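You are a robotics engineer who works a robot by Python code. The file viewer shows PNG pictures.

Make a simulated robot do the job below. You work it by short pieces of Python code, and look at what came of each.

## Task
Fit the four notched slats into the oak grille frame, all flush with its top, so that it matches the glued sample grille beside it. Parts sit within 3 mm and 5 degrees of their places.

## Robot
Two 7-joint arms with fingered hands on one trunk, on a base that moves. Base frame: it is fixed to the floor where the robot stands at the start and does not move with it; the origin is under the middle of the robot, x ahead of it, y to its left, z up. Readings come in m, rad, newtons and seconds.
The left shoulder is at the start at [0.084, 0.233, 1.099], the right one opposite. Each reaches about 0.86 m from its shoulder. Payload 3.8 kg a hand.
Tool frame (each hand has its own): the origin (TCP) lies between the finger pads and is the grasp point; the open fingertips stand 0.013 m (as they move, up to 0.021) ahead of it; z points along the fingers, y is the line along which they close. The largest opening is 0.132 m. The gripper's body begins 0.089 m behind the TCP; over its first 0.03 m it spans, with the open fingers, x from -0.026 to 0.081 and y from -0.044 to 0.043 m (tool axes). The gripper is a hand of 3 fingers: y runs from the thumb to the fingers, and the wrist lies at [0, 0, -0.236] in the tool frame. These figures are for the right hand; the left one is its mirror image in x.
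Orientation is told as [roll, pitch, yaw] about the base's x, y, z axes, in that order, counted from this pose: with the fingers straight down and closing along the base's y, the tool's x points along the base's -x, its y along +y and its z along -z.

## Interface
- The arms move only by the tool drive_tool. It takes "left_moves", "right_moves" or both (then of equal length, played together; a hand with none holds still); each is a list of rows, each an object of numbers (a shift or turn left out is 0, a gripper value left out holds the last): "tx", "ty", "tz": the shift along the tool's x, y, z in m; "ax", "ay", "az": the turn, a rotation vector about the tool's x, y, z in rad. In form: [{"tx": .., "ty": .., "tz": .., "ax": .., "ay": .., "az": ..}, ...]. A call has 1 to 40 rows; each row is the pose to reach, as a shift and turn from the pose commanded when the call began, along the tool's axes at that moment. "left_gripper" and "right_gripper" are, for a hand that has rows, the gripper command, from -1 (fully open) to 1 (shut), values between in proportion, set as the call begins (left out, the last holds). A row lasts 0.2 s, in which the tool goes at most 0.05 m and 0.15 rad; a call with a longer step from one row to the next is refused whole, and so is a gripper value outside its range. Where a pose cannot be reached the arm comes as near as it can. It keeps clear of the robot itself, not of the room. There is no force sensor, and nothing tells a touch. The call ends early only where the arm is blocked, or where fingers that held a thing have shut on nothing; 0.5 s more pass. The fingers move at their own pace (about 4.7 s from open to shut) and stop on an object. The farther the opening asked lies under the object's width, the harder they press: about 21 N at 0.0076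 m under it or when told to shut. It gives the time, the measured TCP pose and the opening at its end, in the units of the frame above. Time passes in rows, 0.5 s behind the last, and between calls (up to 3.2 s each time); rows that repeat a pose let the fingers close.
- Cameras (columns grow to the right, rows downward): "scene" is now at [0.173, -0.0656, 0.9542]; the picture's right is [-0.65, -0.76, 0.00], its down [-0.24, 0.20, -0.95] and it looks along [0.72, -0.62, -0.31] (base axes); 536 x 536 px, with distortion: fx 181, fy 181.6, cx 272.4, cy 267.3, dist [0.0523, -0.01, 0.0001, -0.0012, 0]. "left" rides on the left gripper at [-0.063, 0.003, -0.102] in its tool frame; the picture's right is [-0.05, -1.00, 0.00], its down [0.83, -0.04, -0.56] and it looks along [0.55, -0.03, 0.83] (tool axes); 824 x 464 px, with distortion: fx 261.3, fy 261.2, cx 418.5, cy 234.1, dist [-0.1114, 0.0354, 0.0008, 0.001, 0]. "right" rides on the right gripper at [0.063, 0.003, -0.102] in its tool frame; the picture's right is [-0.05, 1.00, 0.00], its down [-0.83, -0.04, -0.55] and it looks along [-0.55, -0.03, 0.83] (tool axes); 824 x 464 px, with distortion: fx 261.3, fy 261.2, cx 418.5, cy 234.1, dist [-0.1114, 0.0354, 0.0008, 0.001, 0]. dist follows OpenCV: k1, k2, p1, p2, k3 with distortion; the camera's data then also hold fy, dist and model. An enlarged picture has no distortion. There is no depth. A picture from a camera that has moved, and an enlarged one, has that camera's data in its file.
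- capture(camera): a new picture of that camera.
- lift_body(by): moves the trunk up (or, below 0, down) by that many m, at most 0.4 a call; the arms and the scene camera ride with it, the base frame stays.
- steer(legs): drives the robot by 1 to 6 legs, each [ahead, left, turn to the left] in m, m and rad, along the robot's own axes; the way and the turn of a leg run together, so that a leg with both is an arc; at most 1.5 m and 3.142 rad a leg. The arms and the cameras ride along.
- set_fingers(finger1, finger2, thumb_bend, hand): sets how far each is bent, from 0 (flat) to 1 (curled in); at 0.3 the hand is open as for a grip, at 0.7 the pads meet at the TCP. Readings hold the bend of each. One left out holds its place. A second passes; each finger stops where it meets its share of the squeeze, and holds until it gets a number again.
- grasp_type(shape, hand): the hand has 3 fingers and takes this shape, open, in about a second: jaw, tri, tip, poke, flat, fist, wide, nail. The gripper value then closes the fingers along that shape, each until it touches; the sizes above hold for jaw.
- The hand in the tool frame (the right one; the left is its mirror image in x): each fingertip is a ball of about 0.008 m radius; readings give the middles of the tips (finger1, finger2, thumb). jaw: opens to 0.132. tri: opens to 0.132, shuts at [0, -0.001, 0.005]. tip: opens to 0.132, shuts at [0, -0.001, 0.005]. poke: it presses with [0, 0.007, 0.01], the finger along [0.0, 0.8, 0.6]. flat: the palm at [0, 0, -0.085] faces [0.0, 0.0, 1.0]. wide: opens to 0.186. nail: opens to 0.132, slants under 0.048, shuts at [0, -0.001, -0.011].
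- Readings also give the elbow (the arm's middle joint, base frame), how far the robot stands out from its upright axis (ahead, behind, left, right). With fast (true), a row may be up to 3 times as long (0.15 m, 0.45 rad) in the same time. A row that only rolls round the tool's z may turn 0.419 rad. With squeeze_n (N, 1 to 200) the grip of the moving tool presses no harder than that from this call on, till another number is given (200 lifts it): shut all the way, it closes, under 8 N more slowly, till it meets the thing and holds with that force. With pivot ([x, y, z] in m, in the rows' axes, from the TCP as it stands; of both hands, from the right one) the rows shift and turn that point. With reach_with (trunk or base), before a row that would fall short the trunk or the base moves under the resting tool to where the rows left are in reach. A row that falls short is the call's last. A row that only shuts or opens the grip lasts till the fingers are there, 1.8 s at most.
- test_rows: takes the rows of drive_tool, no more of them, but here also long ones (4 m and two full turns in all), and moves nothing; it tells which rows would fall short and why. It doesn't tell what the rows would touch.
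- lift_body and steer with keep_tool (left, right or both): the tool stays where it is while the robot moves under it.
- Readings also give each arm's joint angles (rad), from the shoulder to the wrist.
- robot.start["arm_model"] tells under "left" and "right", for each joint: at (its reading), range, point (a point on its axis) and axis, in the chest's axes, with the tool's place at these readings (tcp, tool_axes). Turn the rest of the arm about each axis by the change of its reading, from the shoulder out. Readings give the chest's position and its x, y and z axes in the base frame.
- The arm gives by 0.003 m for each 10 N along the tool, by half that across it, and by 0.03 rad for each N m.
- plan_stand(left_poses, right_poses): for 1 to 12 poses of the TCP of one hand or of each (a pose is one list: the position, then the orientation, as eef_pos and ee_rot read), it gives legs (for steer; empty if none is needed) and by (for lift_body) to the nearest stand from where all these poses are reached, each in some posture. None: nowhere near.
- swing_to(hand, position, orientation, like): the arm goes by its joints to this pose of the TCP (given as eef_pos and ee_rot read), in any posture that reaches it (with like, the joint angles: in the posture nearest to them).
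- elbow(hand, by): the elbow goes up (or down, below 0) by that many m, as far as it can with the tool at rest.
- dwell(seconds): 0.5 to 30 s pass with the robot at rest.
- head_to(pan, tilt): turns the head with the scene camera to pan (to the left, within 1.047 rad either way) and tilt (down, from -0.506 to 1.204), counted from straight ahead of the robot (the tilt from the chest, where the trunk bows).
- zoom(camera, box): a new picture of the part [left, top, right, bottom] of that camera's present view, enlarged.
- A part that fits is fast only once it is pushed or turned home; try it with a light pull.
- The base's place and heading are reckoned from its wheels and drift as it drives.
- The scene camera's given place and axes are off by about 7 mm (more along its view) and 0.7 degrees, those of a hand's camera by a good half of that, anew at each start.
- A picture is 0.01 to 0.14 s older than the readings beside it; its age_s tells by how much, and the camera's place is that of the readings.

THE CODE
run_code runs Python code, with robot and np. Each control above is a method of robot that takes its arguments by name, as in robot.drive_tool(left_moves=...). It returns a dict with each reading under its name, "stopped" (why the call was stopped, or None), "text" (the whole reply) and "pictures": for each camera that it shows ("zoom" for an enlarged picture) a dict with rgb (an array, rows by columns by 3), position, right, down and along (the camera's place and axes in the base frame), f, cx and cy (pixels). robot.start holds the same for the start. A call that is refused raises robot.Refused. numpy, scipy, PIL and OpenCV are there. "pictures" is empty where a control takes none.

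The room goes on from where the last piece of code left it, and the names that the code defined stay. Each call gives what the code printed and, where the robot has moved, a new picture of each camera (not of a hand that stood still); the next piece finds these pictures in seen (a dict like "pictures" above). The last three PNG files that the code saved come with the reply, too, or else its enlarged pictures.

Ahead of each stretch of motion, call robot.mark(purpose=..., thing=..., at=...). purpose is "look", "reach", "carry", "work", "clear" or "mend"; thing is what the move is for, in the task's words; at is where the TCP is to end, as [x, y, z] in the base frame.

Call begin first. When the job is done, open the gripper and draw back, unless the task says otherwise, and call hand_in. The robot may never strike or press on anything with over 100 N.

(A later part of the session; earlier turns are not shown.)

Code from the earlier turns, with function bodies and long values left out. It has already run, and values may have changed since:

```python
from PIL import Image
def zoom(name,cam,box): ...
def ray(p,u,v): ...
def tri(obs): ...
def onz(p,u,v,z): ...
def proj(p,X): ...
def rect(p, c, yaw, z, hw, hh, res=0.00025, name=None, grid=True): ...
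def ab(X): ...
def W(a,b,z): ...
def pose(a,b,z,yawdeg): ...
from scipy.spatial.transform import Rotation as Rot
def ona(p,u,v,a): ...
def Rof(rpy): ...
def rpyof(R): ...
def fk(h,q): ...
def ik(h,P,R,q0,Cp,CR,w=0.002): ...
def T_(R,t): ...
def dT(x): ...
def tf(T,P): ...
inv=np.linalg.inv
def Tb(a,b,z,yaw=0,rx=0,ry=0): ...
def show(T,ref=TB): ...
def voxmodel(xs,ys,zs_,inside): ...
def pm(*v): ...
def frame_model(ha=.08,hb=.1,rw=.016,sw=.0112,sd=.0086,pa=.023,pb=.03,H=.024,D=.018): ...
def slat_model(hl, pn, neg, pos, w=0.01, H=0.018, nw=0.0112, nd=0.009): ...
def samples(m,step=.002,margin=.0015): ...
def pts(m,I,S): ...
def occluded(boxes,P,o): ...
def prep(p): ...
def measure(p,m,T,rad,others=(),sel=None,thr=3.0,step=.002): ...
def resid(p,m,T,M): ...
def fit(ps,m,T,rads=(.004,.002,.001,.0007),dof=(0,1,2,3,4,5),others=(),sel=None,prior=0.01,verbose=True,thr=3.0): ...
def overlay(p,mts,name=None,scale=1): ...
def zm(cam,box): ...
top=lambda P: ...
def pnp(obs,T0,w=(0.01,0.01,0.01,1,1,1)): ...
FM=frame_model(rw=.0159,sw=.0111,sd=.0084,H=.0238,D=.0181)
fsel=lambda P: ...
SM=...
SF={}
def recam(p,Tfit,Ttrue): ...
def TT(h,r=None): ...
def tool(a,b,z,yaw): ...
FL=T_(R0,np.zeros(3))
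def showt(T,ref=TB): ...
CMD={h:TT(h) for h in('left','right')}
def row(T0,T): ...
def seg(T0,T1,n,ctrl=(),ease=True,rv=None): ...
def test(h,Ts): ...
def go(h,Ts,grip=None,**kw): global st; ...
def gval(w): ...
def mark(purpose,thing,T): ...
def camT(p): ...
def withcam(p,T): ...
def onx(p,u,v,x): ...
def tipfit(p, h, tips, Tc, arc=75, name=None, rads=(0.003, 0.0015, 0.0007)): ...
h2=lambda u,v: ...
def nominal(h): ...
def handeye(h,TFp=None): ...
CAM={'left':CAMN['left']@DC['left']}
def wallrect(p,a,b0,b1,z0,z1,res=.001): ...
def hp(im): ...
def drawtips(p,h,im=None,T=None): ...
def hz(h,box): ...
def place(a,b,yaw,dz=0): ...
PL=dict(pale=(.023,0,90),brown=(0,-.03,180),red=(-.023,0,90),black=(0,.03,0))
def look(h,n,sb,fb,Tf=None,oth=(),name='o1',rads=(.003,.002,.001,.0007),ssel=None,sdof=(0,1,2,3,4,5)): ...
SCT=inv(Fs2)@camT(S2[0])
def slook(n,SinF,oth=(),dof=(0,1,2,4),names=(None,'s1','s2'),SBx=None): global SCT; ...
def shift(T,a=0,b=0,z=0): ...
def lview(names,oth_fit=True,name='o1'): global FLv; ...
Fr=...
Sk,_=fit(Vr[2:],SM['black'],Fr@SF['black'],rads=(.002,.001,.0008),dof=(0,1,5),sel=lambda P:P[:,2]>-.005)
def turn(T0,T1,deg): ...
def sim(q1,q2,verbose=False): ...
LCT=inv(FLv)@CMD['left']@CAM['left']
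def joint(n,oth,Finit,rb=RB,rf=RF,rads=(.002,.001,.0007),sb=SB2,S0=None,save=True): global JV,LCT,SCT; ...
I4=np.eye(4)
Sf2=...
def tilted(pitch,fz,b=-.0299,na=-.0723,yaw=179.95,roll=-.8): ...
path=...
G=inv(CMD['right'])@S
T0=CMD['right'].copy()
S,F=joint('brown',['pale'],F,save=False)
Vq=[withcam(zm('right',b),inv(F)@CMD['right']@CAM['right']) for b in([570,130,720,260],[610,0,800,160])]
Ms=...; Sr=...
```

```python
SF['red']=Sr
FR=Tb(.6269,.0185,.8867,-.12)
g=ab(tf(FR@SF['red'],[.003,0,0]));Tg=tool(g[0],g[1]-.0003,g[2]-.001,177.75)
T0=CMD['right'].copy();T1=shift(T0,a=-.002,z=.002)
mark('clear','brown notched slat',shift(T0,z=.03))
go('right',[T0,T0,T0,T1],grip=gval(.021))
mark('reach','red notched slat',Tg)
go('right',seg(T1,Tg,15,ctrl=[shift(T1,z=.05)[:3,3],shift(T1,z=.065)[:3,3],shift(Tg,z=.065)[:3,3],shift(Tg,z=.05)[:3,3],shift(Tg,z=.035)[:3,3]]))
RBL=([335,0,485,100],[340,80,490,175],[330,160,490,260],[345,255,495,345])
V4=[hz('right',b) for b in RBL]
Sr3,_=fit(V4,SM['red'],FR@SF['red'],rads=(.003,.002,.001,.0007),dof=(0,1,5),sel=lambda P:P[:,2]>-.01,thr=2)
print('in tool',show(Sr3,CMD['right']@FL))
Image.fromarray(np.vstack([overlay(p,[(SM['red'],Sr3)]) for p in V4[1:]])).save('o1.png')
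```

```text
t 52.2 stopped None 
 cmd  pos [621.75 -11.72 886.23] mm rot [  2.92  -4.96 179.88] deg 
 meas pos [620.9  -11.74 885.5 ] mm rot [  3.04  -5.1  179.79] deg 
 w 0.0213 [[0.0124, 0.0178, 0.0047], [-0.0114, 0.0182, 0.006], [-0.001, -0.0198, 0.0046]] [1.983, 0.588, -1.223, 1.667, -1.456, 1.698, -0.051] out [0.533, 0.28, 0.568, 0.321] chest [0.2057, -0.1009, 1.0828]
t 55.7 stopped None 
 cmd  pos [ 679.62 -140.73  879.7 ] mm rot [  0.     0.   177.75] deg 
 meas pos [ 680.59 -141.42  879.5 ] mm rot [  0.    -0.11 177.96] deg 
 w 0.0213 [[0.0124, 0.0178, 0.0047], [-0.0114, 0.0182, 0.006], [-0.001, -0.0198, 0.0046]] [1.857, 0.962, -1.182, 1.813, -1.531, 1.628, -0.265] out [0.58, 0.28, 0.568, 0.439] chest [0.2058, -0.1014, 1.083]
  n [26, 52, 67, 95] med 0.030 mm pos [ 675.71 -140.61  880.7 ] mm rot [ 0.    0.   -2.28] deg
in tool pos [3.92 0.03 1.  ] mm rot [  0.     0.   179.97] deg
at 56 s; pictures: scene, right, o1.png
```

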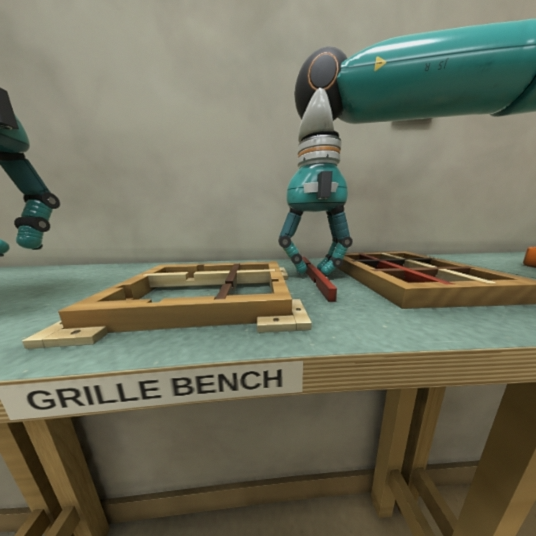

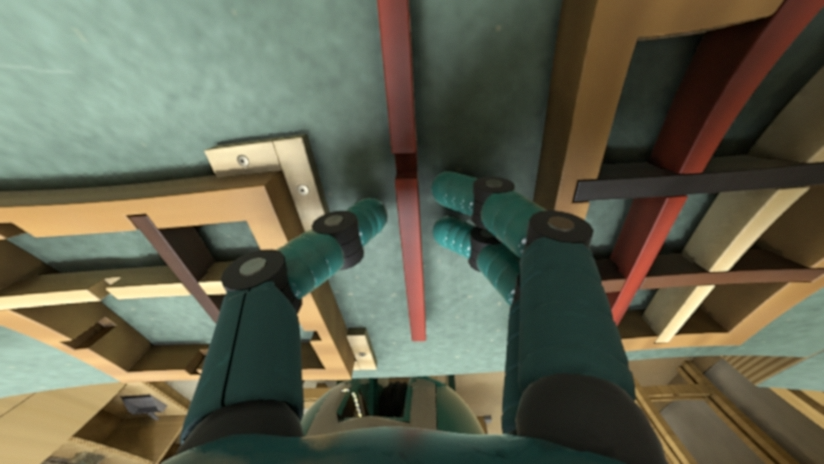

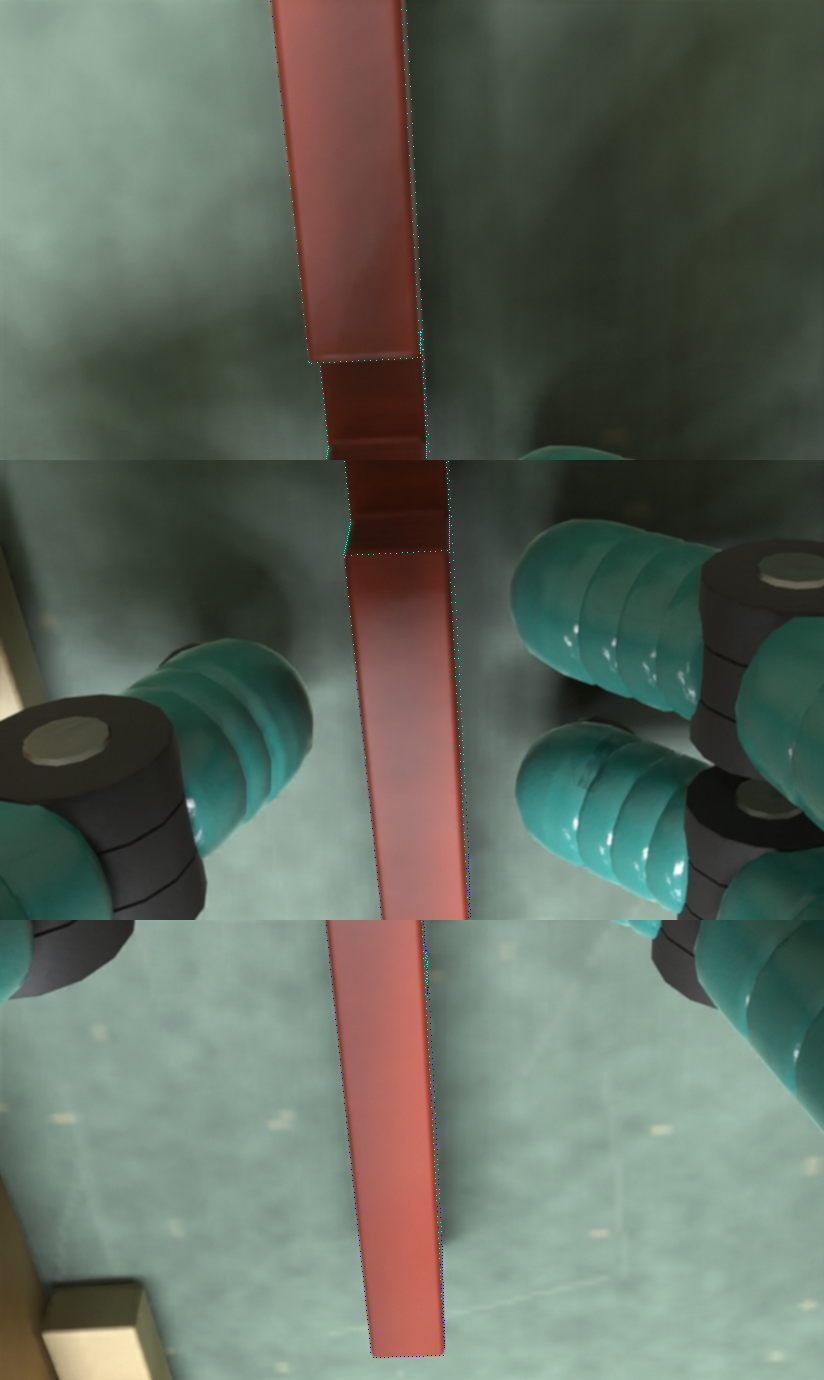

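```python
Tg=CMD['right']@dT(np.array([0,.0002,0,0,0,0]))
go('right',[Tg]*5,grip=1,squeeze_n=7.5)
V4=[hz('right',b) for b in RBL]
Sr3,_=fit(V4,SM['red'],Sr3@dT(np.array([0,0,0,.03,0,0])),rads=(.0015,.001,.0007),thr=2,prior=.05)
print('in tool',show(Sr3,CMD['right']@FL))
G=inv(CMD['right'])@Sr3
Th=Tb(.6243,.0195,.8867,-.12)@place(*PL['red'],.025)@inv(G)
p0=CMD['right'][:3,3]
T1=shift(CMD['right'],z=.032)
path=seg(CMD['right'],T1,3,ease=False)+seg(T1,Th,15,ctrl=[shift(T1,z=.03)[:3,3],shift(Th,z=.03)[:3,3]])
test('right',path)
Image.fromarray(zm('scene',[275,225,365,315])['rgb']).save('s1.png')
```

```text
t 57.6 stopped None 
 cmd  pos [ 679.62 -140.93  879.7 ] mm rot [  0.     0.   177.75] deg 
 meas pos [ 680.53 -141.55  879.1 ] mm rot [  0.    -0.11 177.96] deg 
 w 0.0069 [[0.0121, 0.0106, 0.0049], [-0.0123, 0.0096, 0.0045], [0.0004, -0.0131, 0.0043]] [1.857, 0.962, -1.18, 1.813, -1.531, 1.628, -0.265] out [0.58, 0.28, 0.568, 0.439] chest [0.2058, -0.1015, 1.083]
  n [43, 70, 72, 133] med 0.027 mm pos [ 675.87 -140.45  881.86] mm rot [ 1.42 -0.09 -2.6 ] deg
in tool pos [ 3.77 -0.34  2.16] mm rot [  1.42  -0.09 179.65] deg
every row is in reach
right fingertips at the last pose, as now bent (base frame): [[0.597, -0.14, 0.905], [0.59, -0.163, 0.905], [0.571, -0.145, 0.905]]
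at 58 s; pictures: scene, right, s1.png
```

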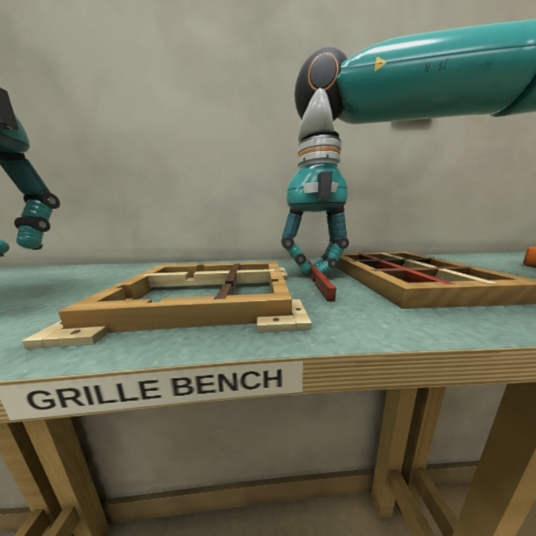

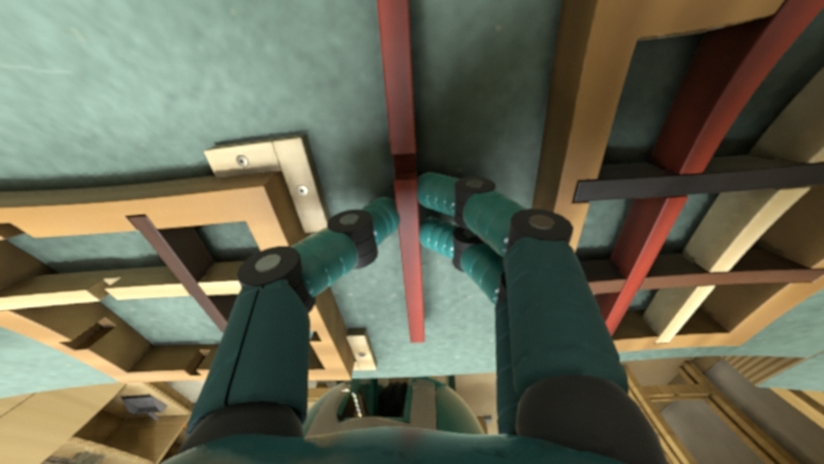

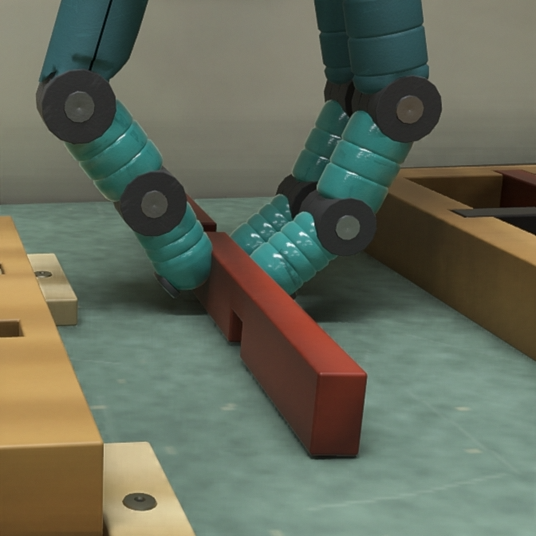

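```python
mark('carry','red notched slat',shift(Th,z=-.025))
go('right',path)
RFL=([200,0,400,130],[420,0,640,130],[200,90,360,230],[480,100,660,230],[300,250,520,370])
SB3=([55,245,165,355],[100,230,190,320],[185,230,275,320],[215,235,315,345])
S,F=joint('red',['pale','brown'],Tb(.6243,.0195,.8867,-.12),rb=RBL,rf=RFL,sb=SB3,rads=(.005,.004,.003,.002,.001,.0007))
overlay(withcam(robot.capture(camera='right')['pictures']['right'],CMD['right']@CAM['right']),[(FM,F),(SM['red'],S)],'j_right',2);
```

```text
t 61.5 stopped None 
 cmd  pos [601.68  23.31 909.54] mm rot [  1.42  -0.09 -89.78] deg 
 meas pos [602.32  21.77 909.3 ] mm rot [  1.43  -0.11 -89.78] deg 
 w 0.0069 [[0.0121, 0.0106, 0.0049], [-0.0123, 0.0096, 0.0045], [0.0004, -0.0131, 0.0043]] [2.009, 0.525, -1.161, 1.754, -1.541, 1.71, -1.478] out [0.489, 0.28, 0.568, 0.313] chest [0.2058, -0.1015, 1.083]
frame pos [624.29  21.13 887.56] mm rot [ 0.12  0.12 -0.04] deg 
hand cam only pos [-22.99  -1.59  24.39] mm rot [-0.11 -0.06 89.93] deg 
all cams      pos [-23.06  -1.46  24.17] mm rot [ 0.54  0.12 89.97] deg [26, 48, 50, 83, 93, 161, 151, 153, 127, 228] 
in tool pos [ 3.68 -0.35  2.24] mm rot [  2.09  -0.08 179.7 ] deg
bottom ends [[-23.17, 90.5, 5.97], [-23.28, -93.5, 6.37]]
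at 62 s; pictures: scene, right, j_scene.png, j_left.png, j_right.png
```

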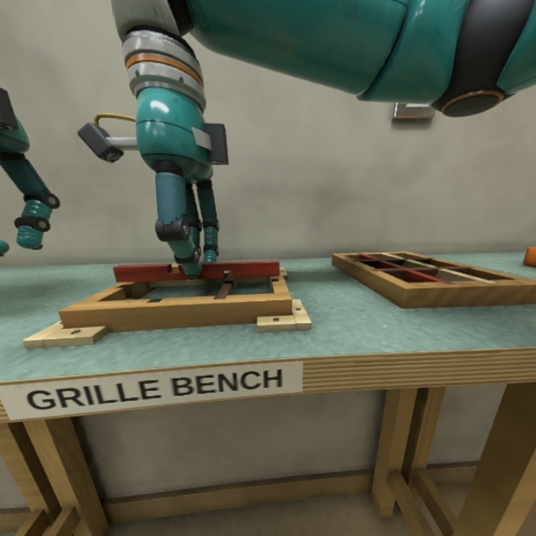

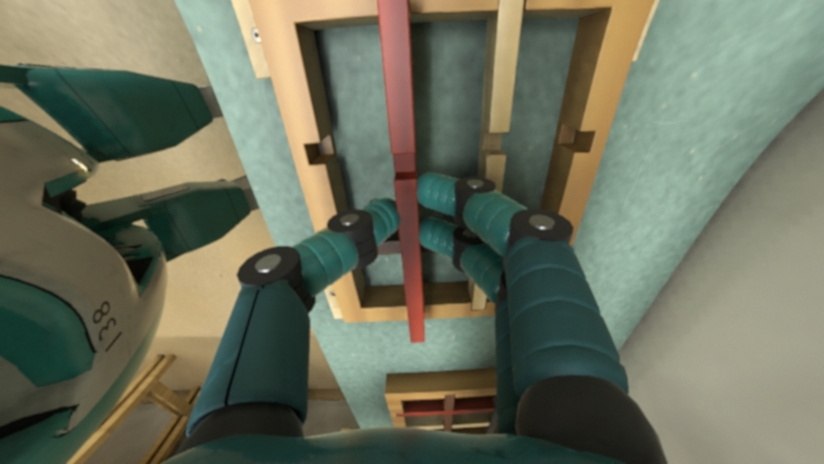

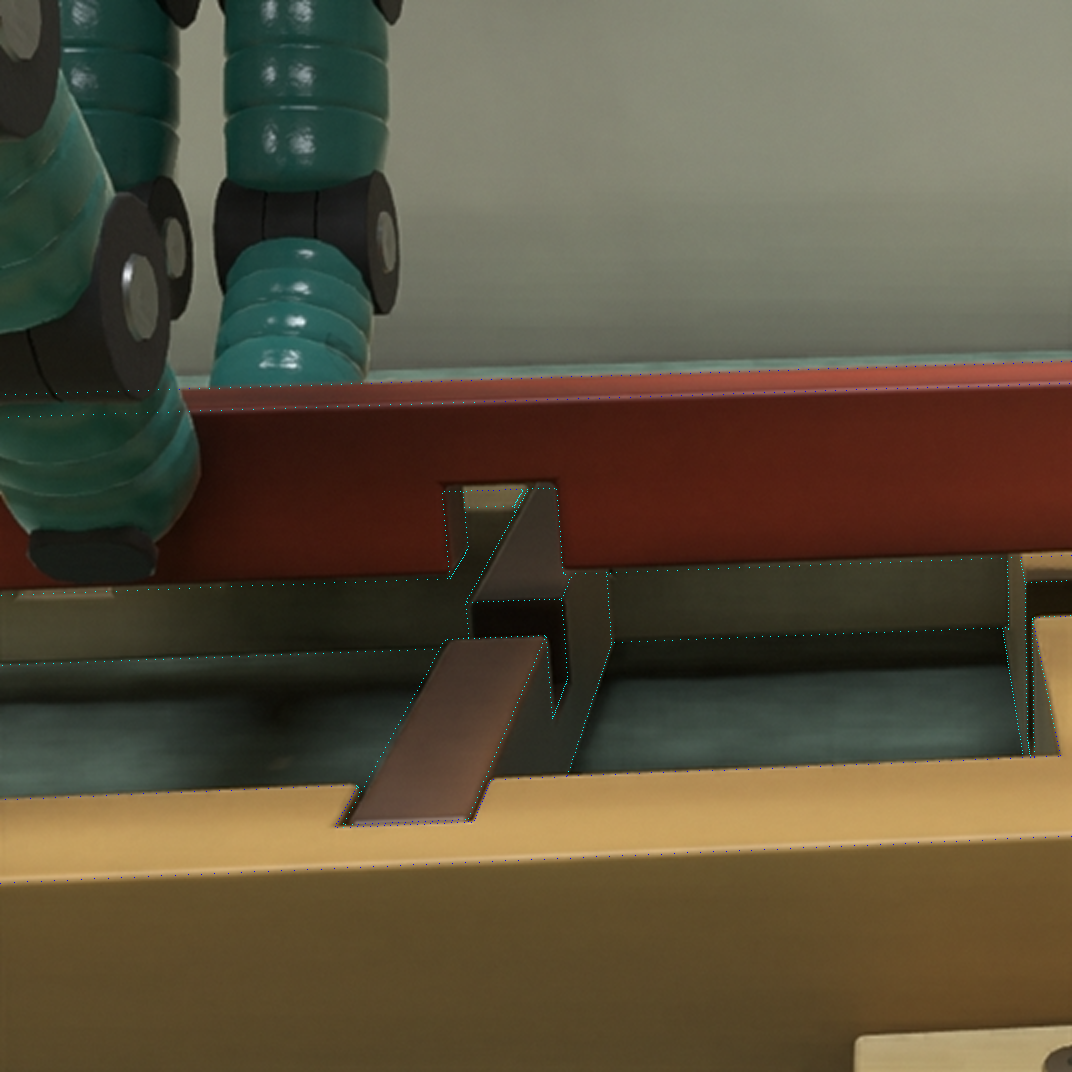

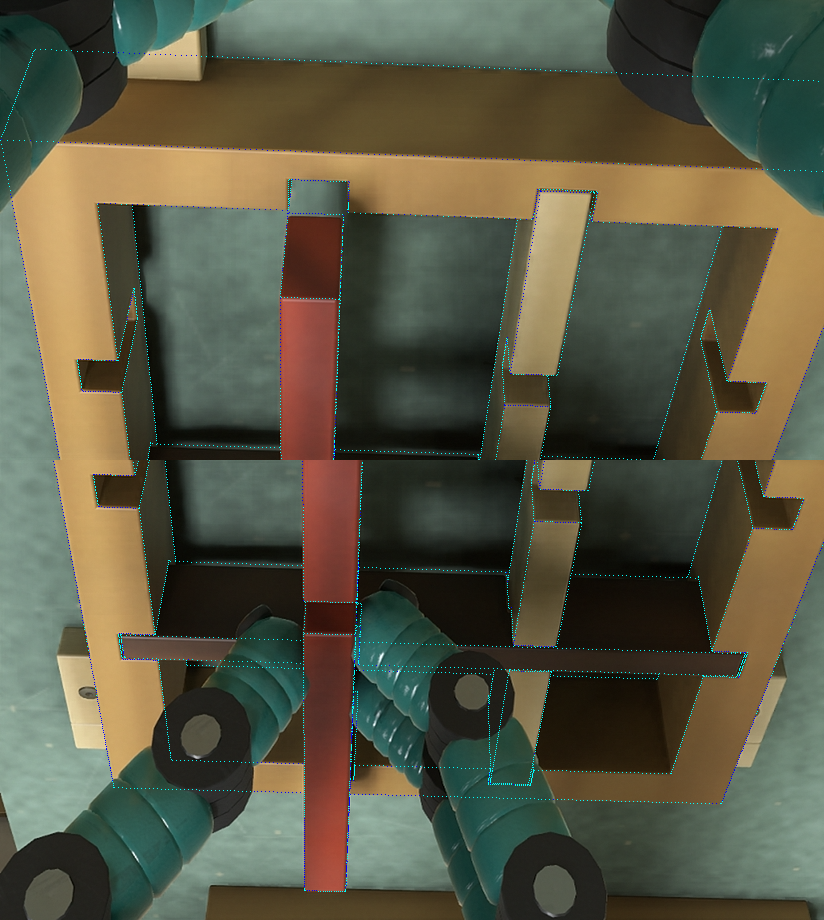

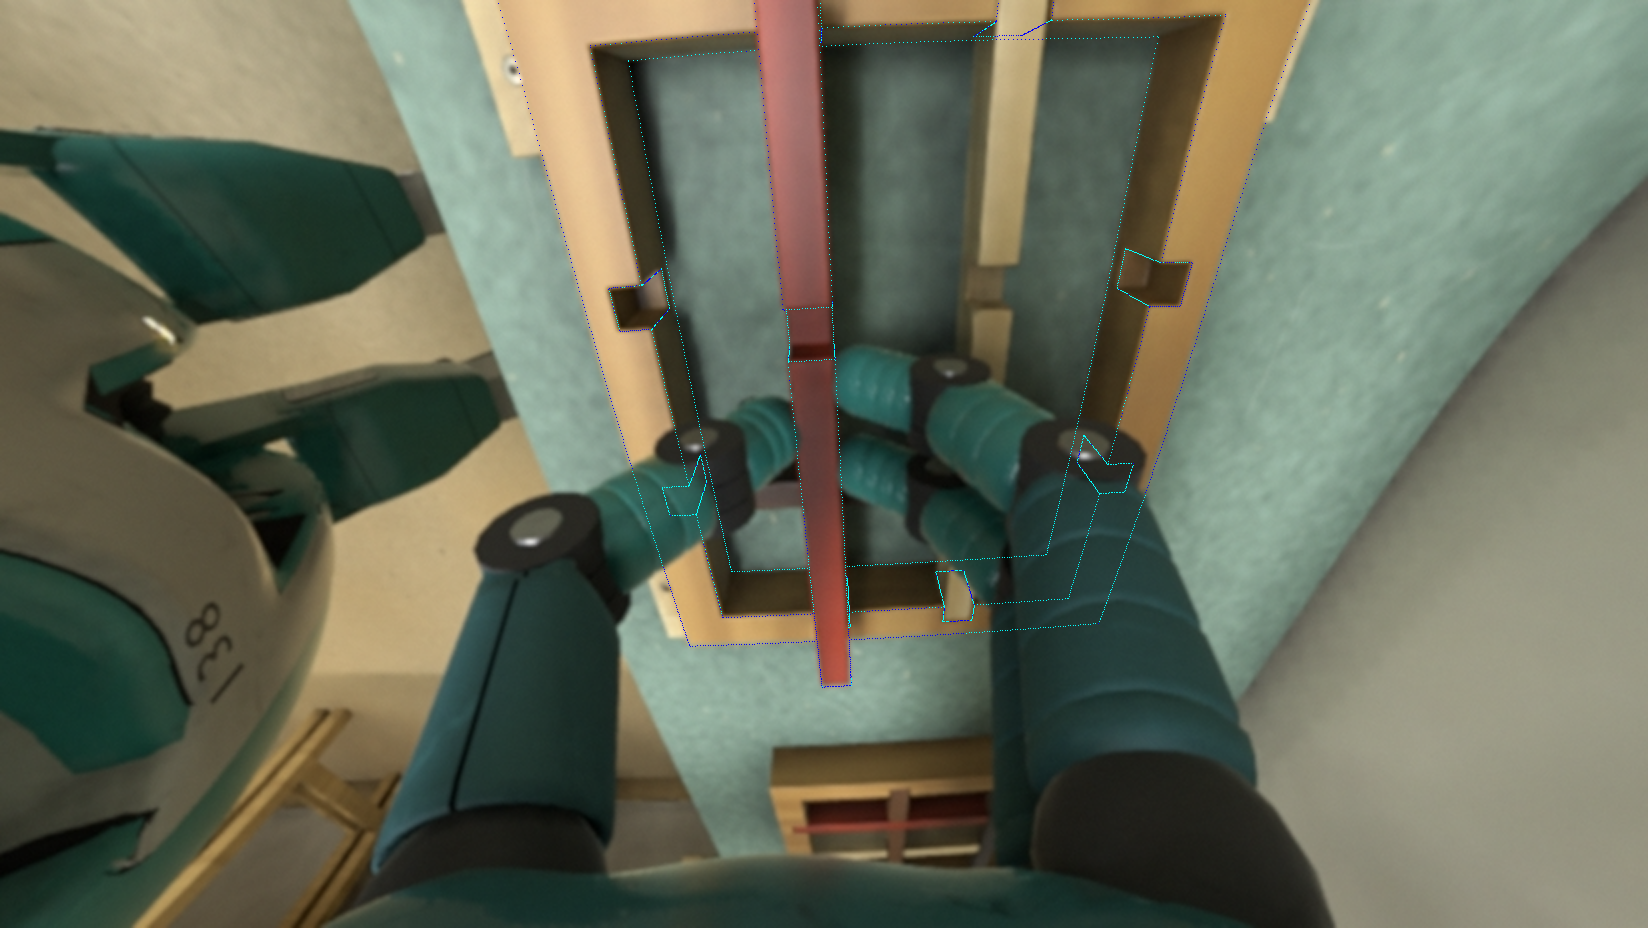

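```python
G=inv(CMD['right'])@S
Tn=shift(CMD['right'],a=.0001,b=.0015,z=-.0052)
go('right',seg(CMD['right'],Tn,4,ctrl=[shift(Tn,z=.004)[:3,3]]))
def jred(**k): return joint('red',['pale','brown'],F,rb=RBL,rf=RFL,sb=SB3,save=False,**k)
S,F=jred();overlay(JV['left'][0],[],'j_left');
```

```text
t 62.6 stopped None 
 cmd  pos [601.78  24.81 904.34] mm rot [  1.42  -0.09 -89.78] deg 
 meas pos [603.03  25.73 904.  ] mm rot [  1.43  -0.06 -90.07] deg 
 w 0.0069 [[0.0121, 0.0106, 0.0049], [-0.0123, 0.0096, 0.0045], [0.0004, -0.0131, 0.0043]] [2.004, 0.52, -1.166, 1.751, -1.548, 1.703, -1.477] out [0.489, 0.28, 0.568, 0.312] chest [0.2058, -0.1015, 1.083]
frame pos [624.41  20.79 886.37] mm rot [0.06 0.11 0.05] deg 
hand cam only pos [-22.99   0.18  20.19] mm rot [ 0.76 -0.04 89.84] deg 
all cams      pos [-23.12   0.47  20.22] mm rot [-0.3   0.08 89.89] deg [43, 70, 67, 133, 98, 147, 148, 149, 148, 213] 
in tool pos [ 3.59 -0.41  2.3 ] mm rot [  1.23  -0.06 179.71] deg
bottom ends [[-22.86, 92.45, 2.08], [-23.2, -91.55, 2.35]]
at 63 s; pictures: scene, right, j_left.png
```

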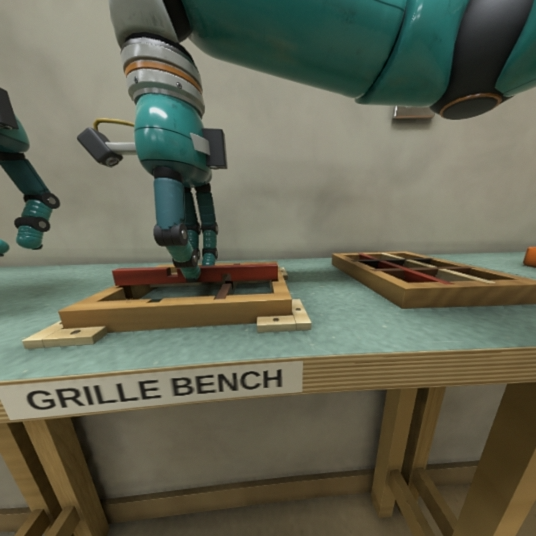

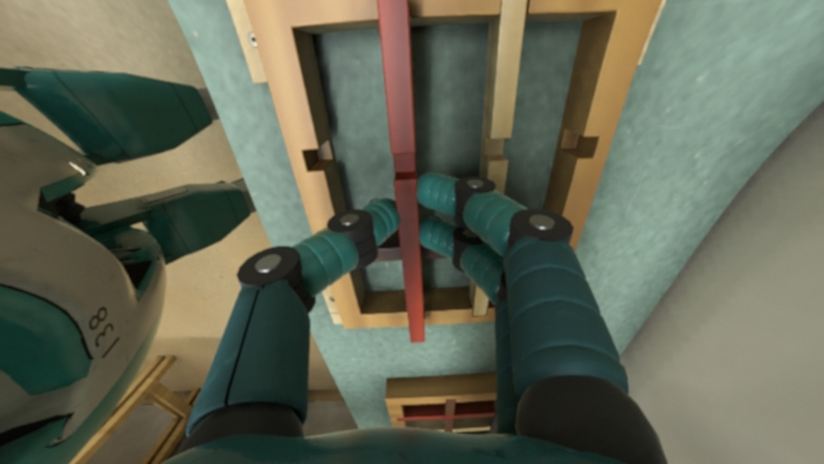

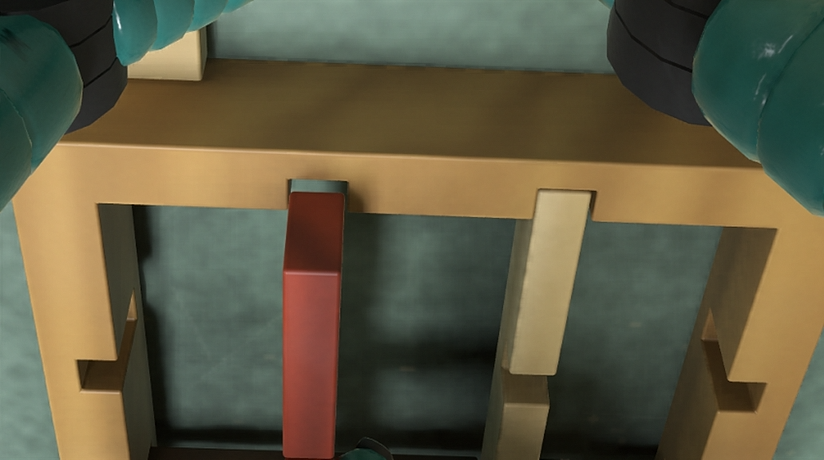

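```python
G=inv(CMD['right'])@S
T0=CMD['right'].copy()
go('right',[shift(T0,b=-.00035,z=-d) for d in(.0007,.0015,.0025,.0038,.005)])
S,F=jred();overlay(JV['left'][0],[],'j_left');Image.fromarray(zm('scene',[100,200,300,350])['rgb']).save('s1.png')
```

```text
t 63.9 stopped None 
 cmd  pos [601.78  24.46 899.34] mm rot [  1.42  -0.09 -89.78] deg 
 meas pos [603.42  24.39 898.5 ] mm rot [  1.43  -0.06 -90.07] deg 
 w 0.0069 [[0.0121, 0.0106, 0.0049], [-0.0123, 0.0096, 0.0045], [0.0004, -0.0131, 0.0043]] [1.995, 0.52, -1.173, 1.756, -1.559, 1.696, -1.475] out [0.489, 0.28, 0.568, 0.313] chest [0.2058, -0.1015, 1.083]
frame pos [624.41  21.23 887.2 ] mm rot [0.06 0.13 0.07] deg 
hand cam only pos [-22.97  -0.07  14.6 ] mm rot [-0.09  0.04 89.92] deg 
all cams      pos [-23.08  -0.31  14.39] mm rot [-0.34  0.08 89.97] deg [40, 70, 65, 123, 79, 135, 119, 120, 144, 196] 
in tool pos [ 3.59 -0.37  2.31] mm rot [  1.21  -0.07 179.81] deg
bottom ends [[-22.92, 91.66, -3.74], [-23.03, -92.34, -3.47]]
at 64 s; pictures: scene, right, j_left.png, s1.png
```

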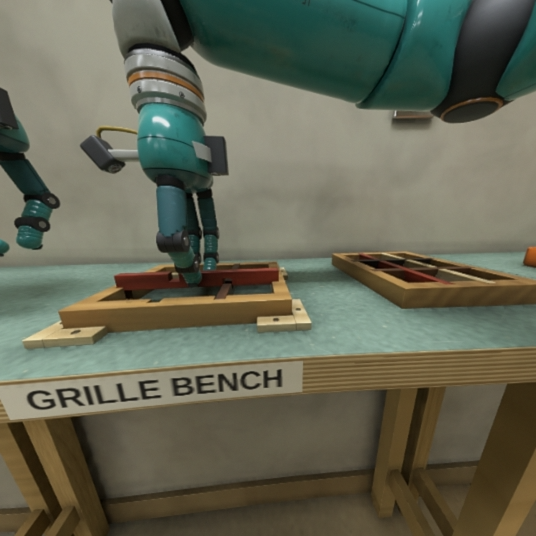

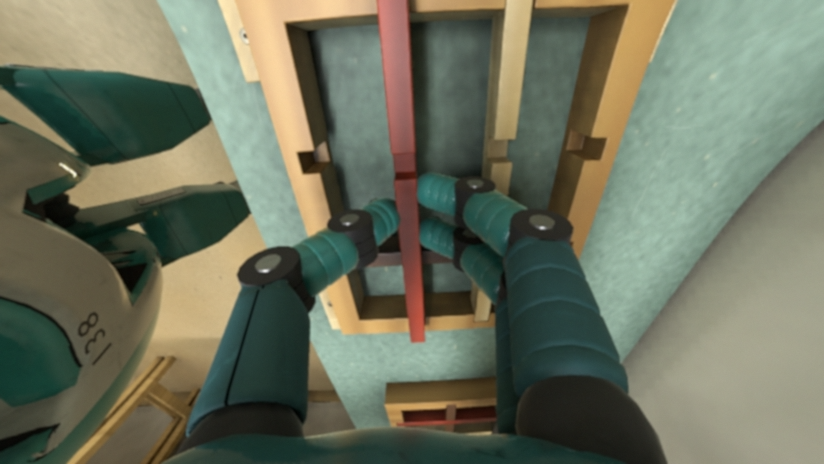

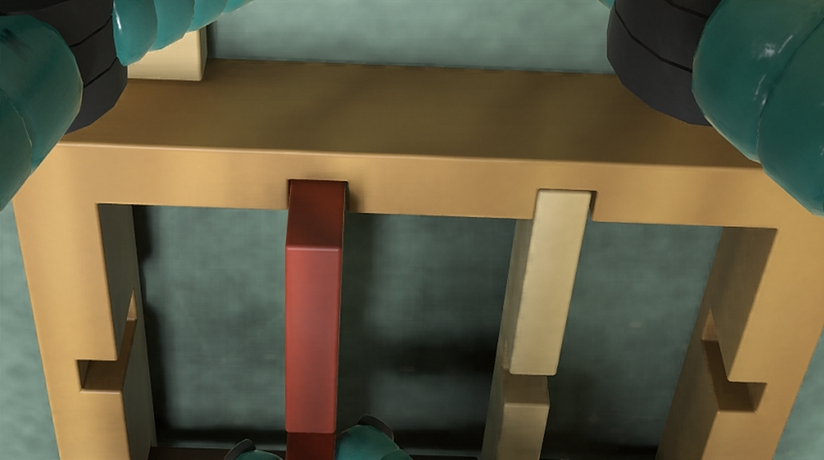

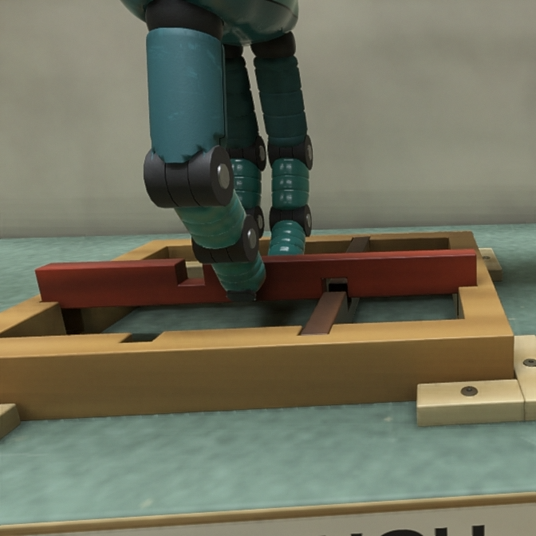

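```python
G=inv(CMD['right'])@S
T0=CMD['right'].copy();Tn=shift(T0,b=.0002,z=-.0148)
mark('work','red notched slat',Tn)
go('right',seg(T0,Tn,7))
S,F=jred();overlay(JV['left'][0],[],'j_left');Image.fromarray(zm('scene',[100,200,300,350])['rgb']).save('s1.png')
```

```text
t 65.5 stopped None 
 cmd  pos [601.78  24.66 884.54] mm rot [  1.42  -0.09 -89.78] deg 
 meas pos [601.59  24.57 883.3 ] mm rot [  1.43  -0.06 -90.07] deg 
 w 0.007 [[0.0121, 0.0106, 0.0049], [-0.0123, 0.0096, 0.0045], [0.0004, -0.0131, 0.0043]] [1.972, 0.517, -1.19, 1.763, -1.583, 1.677, -1.473] out [0.489, 0.28, 0.568, 0.313] chest [0.2058, -0.1015, 1.083]
frame pos [624.61  21.4  886.96] mm rot [0.06 0.02 0.13] deg 
hand cam only pos [-23.23  -0.51   0.31] mm rot [ 0.11  0.02 89.98] deg 
all cams      pos [-23.28  -0.12   0.02] mm rot [-0.13  0.06 89.99] deg [40, 71, 62, 77, 47, 87, 76, 69, 110, 109] 
in tool pos [ 3.44 -0.4   2.44] mm rot [  1.31  -0.1  179.9 ] deg
bottom ends [[-23.23, 91.87, -18.07], [-23.26, -92.13, -17.89]]
at 66 s; pictures: scene, right, j_left.png, s1.png
```

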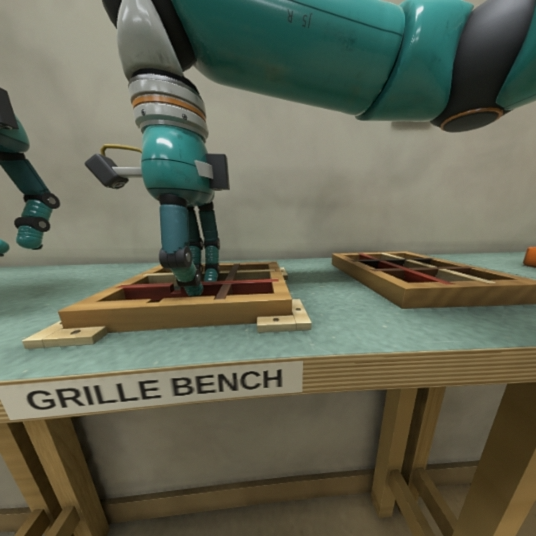

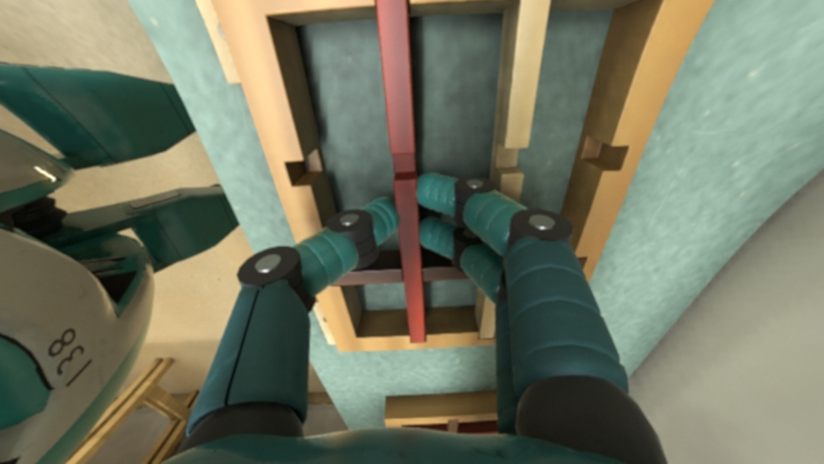

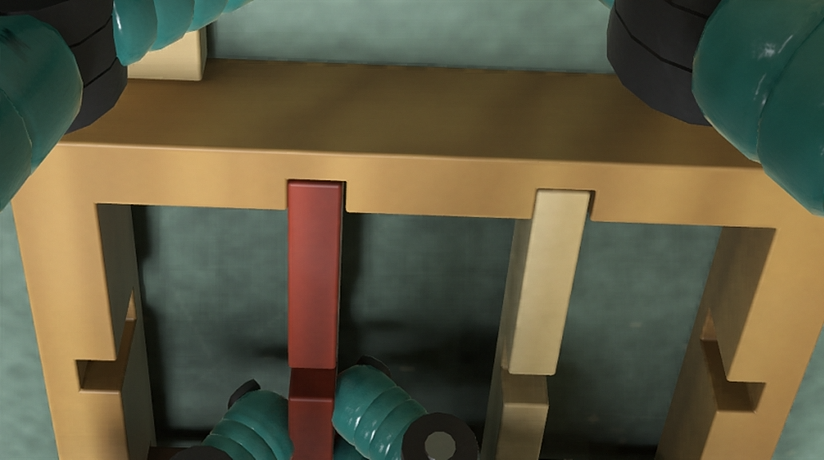

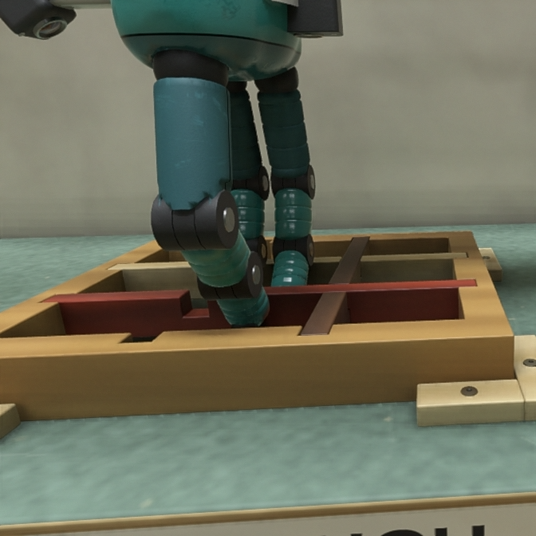

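```python
p=withcam(robot.capture(camera='scene')['pictures']['scene'],inv(CMD['right'])@F@SCT)
def ony(p,u,v,y): o,d=ray(p,u,v);return o+d*(y-o[1])/d[1]
print('bracket',ony(p,229,165,.008),ony(p,226,124,.008),'camera',ony(p,78,130,-.008))
T0=CMD['right'].copy();T1=tool(.605,.015,.935,265)
mark('clear','red notched slat',T1)
go('right',[T0,T0,T0]+seg(T0,T1,5,ctrl=[shift(T0,z=.035)[:3,3]]),grip=gval(.021))
Sk=Tb(.6214,.0208,.8865,-.1)@inv(Fr)@Sk;print(show(Sk))
mark('reach','black notched slat',Sk)
st=robot.grasp_type(shape='wide',hand='right');print(st['stopped'],st['right_fingertips'],st['right_grip_width'],st['right_bend'])
def leaned(T,deg,z0=0.0): # lean the wrist towards the camera's side (tool +x), about a point z0 ahead of the TCP
    return T@dT(np.array([0,0,z0,0,0,0]))@dT(np.array([0,0,0,0,-np.radians(deg),0]))@dT(np.array([0,0,-z0,0,0,0]))
g=ab(Sk[:3,3]);Th=leaned(tool(g[0]-.008,g[1],.915,2.3),8);print('wrist',ab(tf(Th,[0,0,-.236])))
path=seg(CMD['right'],Th,40,ctrl=[W(.61,-.1,.95),W(.62,-.2,.95),W(.64,-.28,.95),W(.68,-.3,.94)],rv=turn(CMD['right'],Th,-260))
KP=np.array([[.021,.11,0],[-.021,.11,0],[0,-.11,0],[-.045,0,-.09],[.085,0,-.1]])
print(np.array([ab(tf(T,KP))[:,0].max() for T in path]))
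print(max(Rot.from_matrix(a[:3,:3].T@b[:3,:3]).magnitude() for a,b in zip(path,path[1:])))
test('right',path)
Tend=tool(.624,.047,.91,90)
test('right',path[1::2]+seg(Th,Tend,15,ctrl=[W(.66,-.28,.95)]))
```

```text
bracket [-0.0446  0.008  -0.1313] [-0.0451  0.008  -0.1667] camera [ 0.0791 -0.008  -0.1515]
t 68.5 stopped None 
 cmd  pos [605.  15. 935.] mm rot [  0.  -0. -95.] deg 
 meas pos [605.   13.8 935.6] mm rot [  0.     0.06 -94.77] deg 
 w 0.0208 [[0.0122, 0.0177, 0.0048], [-0.0122, 0.018, 0.0051], [0.0005, -0.0197, 0.0045]] [2.046, 0.562, -1.133, 1.735, -1.466, 1.733, -1.422] out [0.489, 0.28, 0.568, 0.316] chest [0.2057, -0.1014, 1.0833]
pos [ 788.13 -299.31  880.5 ] mm rot [ 0.   0.  92.3] deg
None [[0.0125, 0.0985, -0.01], [-0.0125, 0.1, -0.0105], [-0.0011, -0.0958, -0.0098]] 0.1477 [0.05, 0.05, 0.34]
wrist [ 0.7473 -0.3006  1.1487]
[0.7171 0.7176 0.7177 0.7172 0.7158 0.7135 0.71   0.7052 0.699  0.6914 0.6915 0.6972 0.7017 0.7047 0.7063 0.7063 0.7047 0.7016 0.701  0.7172 0.7321 0.7454
 0.757  0.7667 0.7746 0.7807 0.7852 0.7881 0.7898 0.7905 0.7904 0.7898 0.7889 0.7878 0.7868 0.786  0.7913 0.7992 0.8062 0.8121]
0.14878674402926587
right hand would fall short: row 26, 27, 28, 29, 30, 31, 32, 33, 34, 35, 36, 37, 38, 39, 40 (row 26: joint 7 at its end (1 is at the shoulder); short by 0.004 m and 2.077 rad; another posture of the arm reaches the last pose; with reach_with the robot looks for a place from which the rows are in reach)
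right fingertips at the last pose, as now bent (base frame): [[0.675, -0.407, 0.925], [0.698, -0.412, 0.928], [0.636, -0.607, 0.929]]
right hand would fall short: row 13, 14, 15, 16, 17, 18, 19, 20, 21, 22, 23, 24, 25, 26, 27, 28, 29, 30, 31, 32, 33, 34 (row 13: joint 7 at its end (1 is at the shoulder); short by 0.007 m and 2.059 rad; another posture of the arm reaches the last pose; with reach_with the robot looks for a place from which the rows are in reach)
right fingertips at the last pose, as now bent (base frame): [[0.511, -0.115, 0.922], [0.517, -0.092, 0.922], [0.709, -0.161, 0.924]]
at 70 s; pictures: scene, right
```

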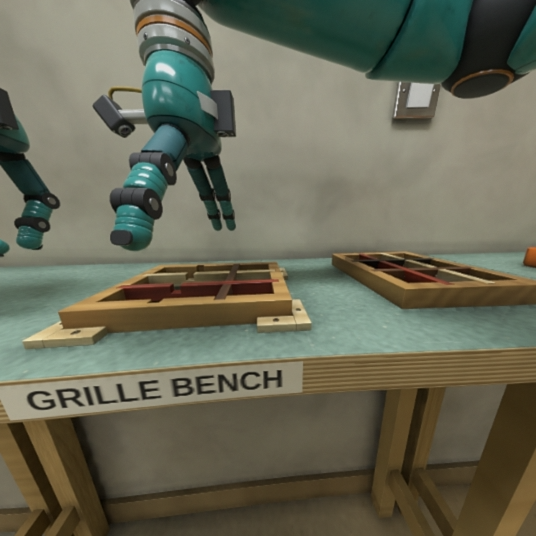

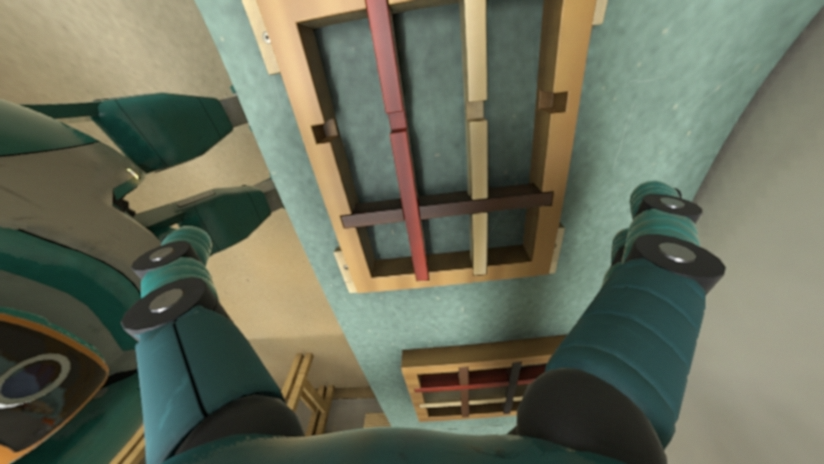

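```python
def rows(T0,Ts):
    out=[];prev=np.zeros(3)
    for T in Ts:
        r_=row(T0,T);v=np.array([r_['ax'],r_['ay'],r_['az']]);n=np.linalg.norm(v)
        if n>1e-6:
            v2=v/n*(n-2*np.pi)
            if np.linalg.norm(v2-prev)<np.linalg.norm(v-prev): v=v2
        prev=v;r_.update(ax=float(v[0]),ay=float(v[1]),az=float(v[2]));out.append(r_)
    return out
def test(h,Ts): t=robot.test_rows(**{h+'_moves':rows(CMD[h],Ts)})['text'];print(t);return t.startswith('every row')
def go(h,Ts,grip=None,**kw):
    global st
    a={h+'_moves':rows(CMD[h],Ts)}
    if grip is not None: a[h+'_gripper']=float(grip)
    st=robot.drive_tool(**a,**kw);CMD[h]=Ts[-1].copy()
    print('t',st['clock'],'stopped',st['stopped'],'\n cmd ',showt(CMD[h]),'\n meas',showt(TT(h)),'\n w',st[h+'_grip_width'],st[h+'_fingertips'],st[h+'_bend'],st[h+'_joint angles'],'out',st['stands out'])
    return st
test('right',path)
test('right',path[1::2]+seg(Th,Tend,15,ctrl=[W(.66,-.28,.95)]))
```

```text
every row is in reach
right fingertips at the last pose, as now bent (base frame): [[0.675, -0.407, 0.925], [0.698, -0.412, 0.928], [0.636, -0.607, 0.929]]
every row is in reach
right fingertips at the last pose, as now bent (base frame): [[0.511, -0.115, 0.922], [0.517, -0.092, 0.922], [0.709, -0.161, 0.924]]
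at 70 s; pictures: scene
```

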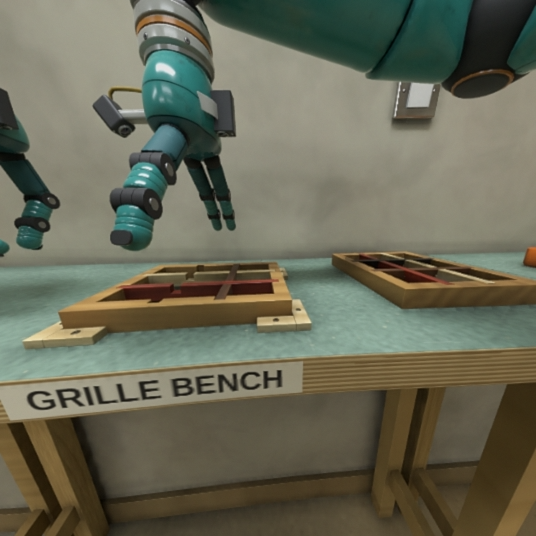

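```python
Th=leaned(tool(g[0]-.004,g[1],.910,2.3),6)
path=seg(CMD['right'],Th,40,ctrl=[W(.61,-.1,.95),W(.62,-.2,.95),W(.64,-.28,.95),W(.68,-.3,.94)],rv=turn(CMD['right'],Th,-260))
if test('right',path): go('right',path,grip=1-2*.158/.186)
Image.fromarray(zm('scene',[300,60,500,290])['rgb']).save('s1.png')
Image.fromarray(zm('left',[440,400,540,464])['rgb']).save('l.png')
```

```text
every row is in reach
right fingertips at the last pose, as now bent (base frame): [[0.679, -0.408, 0.92], [0.702, -0.413, 0.923], [0.64, -0.608, 0.924]]
t 77.9 stopped None 
 cmd  pos [ 784.13 -299.31  910.  ] mm rot [ 0.  -6.   2.3] deg 
 meas pos [ 784.67 -299.47  909.6 ] mm rot [ 0.17 -5.73  2.29] deg 
 w 0.1566 [[0.0124, 0.0875, -0.0026], [-0.0118, 0.0869, -0.0024], [-0.0002, -0.0872, -0.0041]] [0.18, 0.18, 0.13] [1.864, 1.21, -1.215, 1.511, -1.531, 1.552, 2.267] out [0.631, 0.28, 0.568, 0.508]
at 78 s; pictures: scene, right, s1.png, l.png
```

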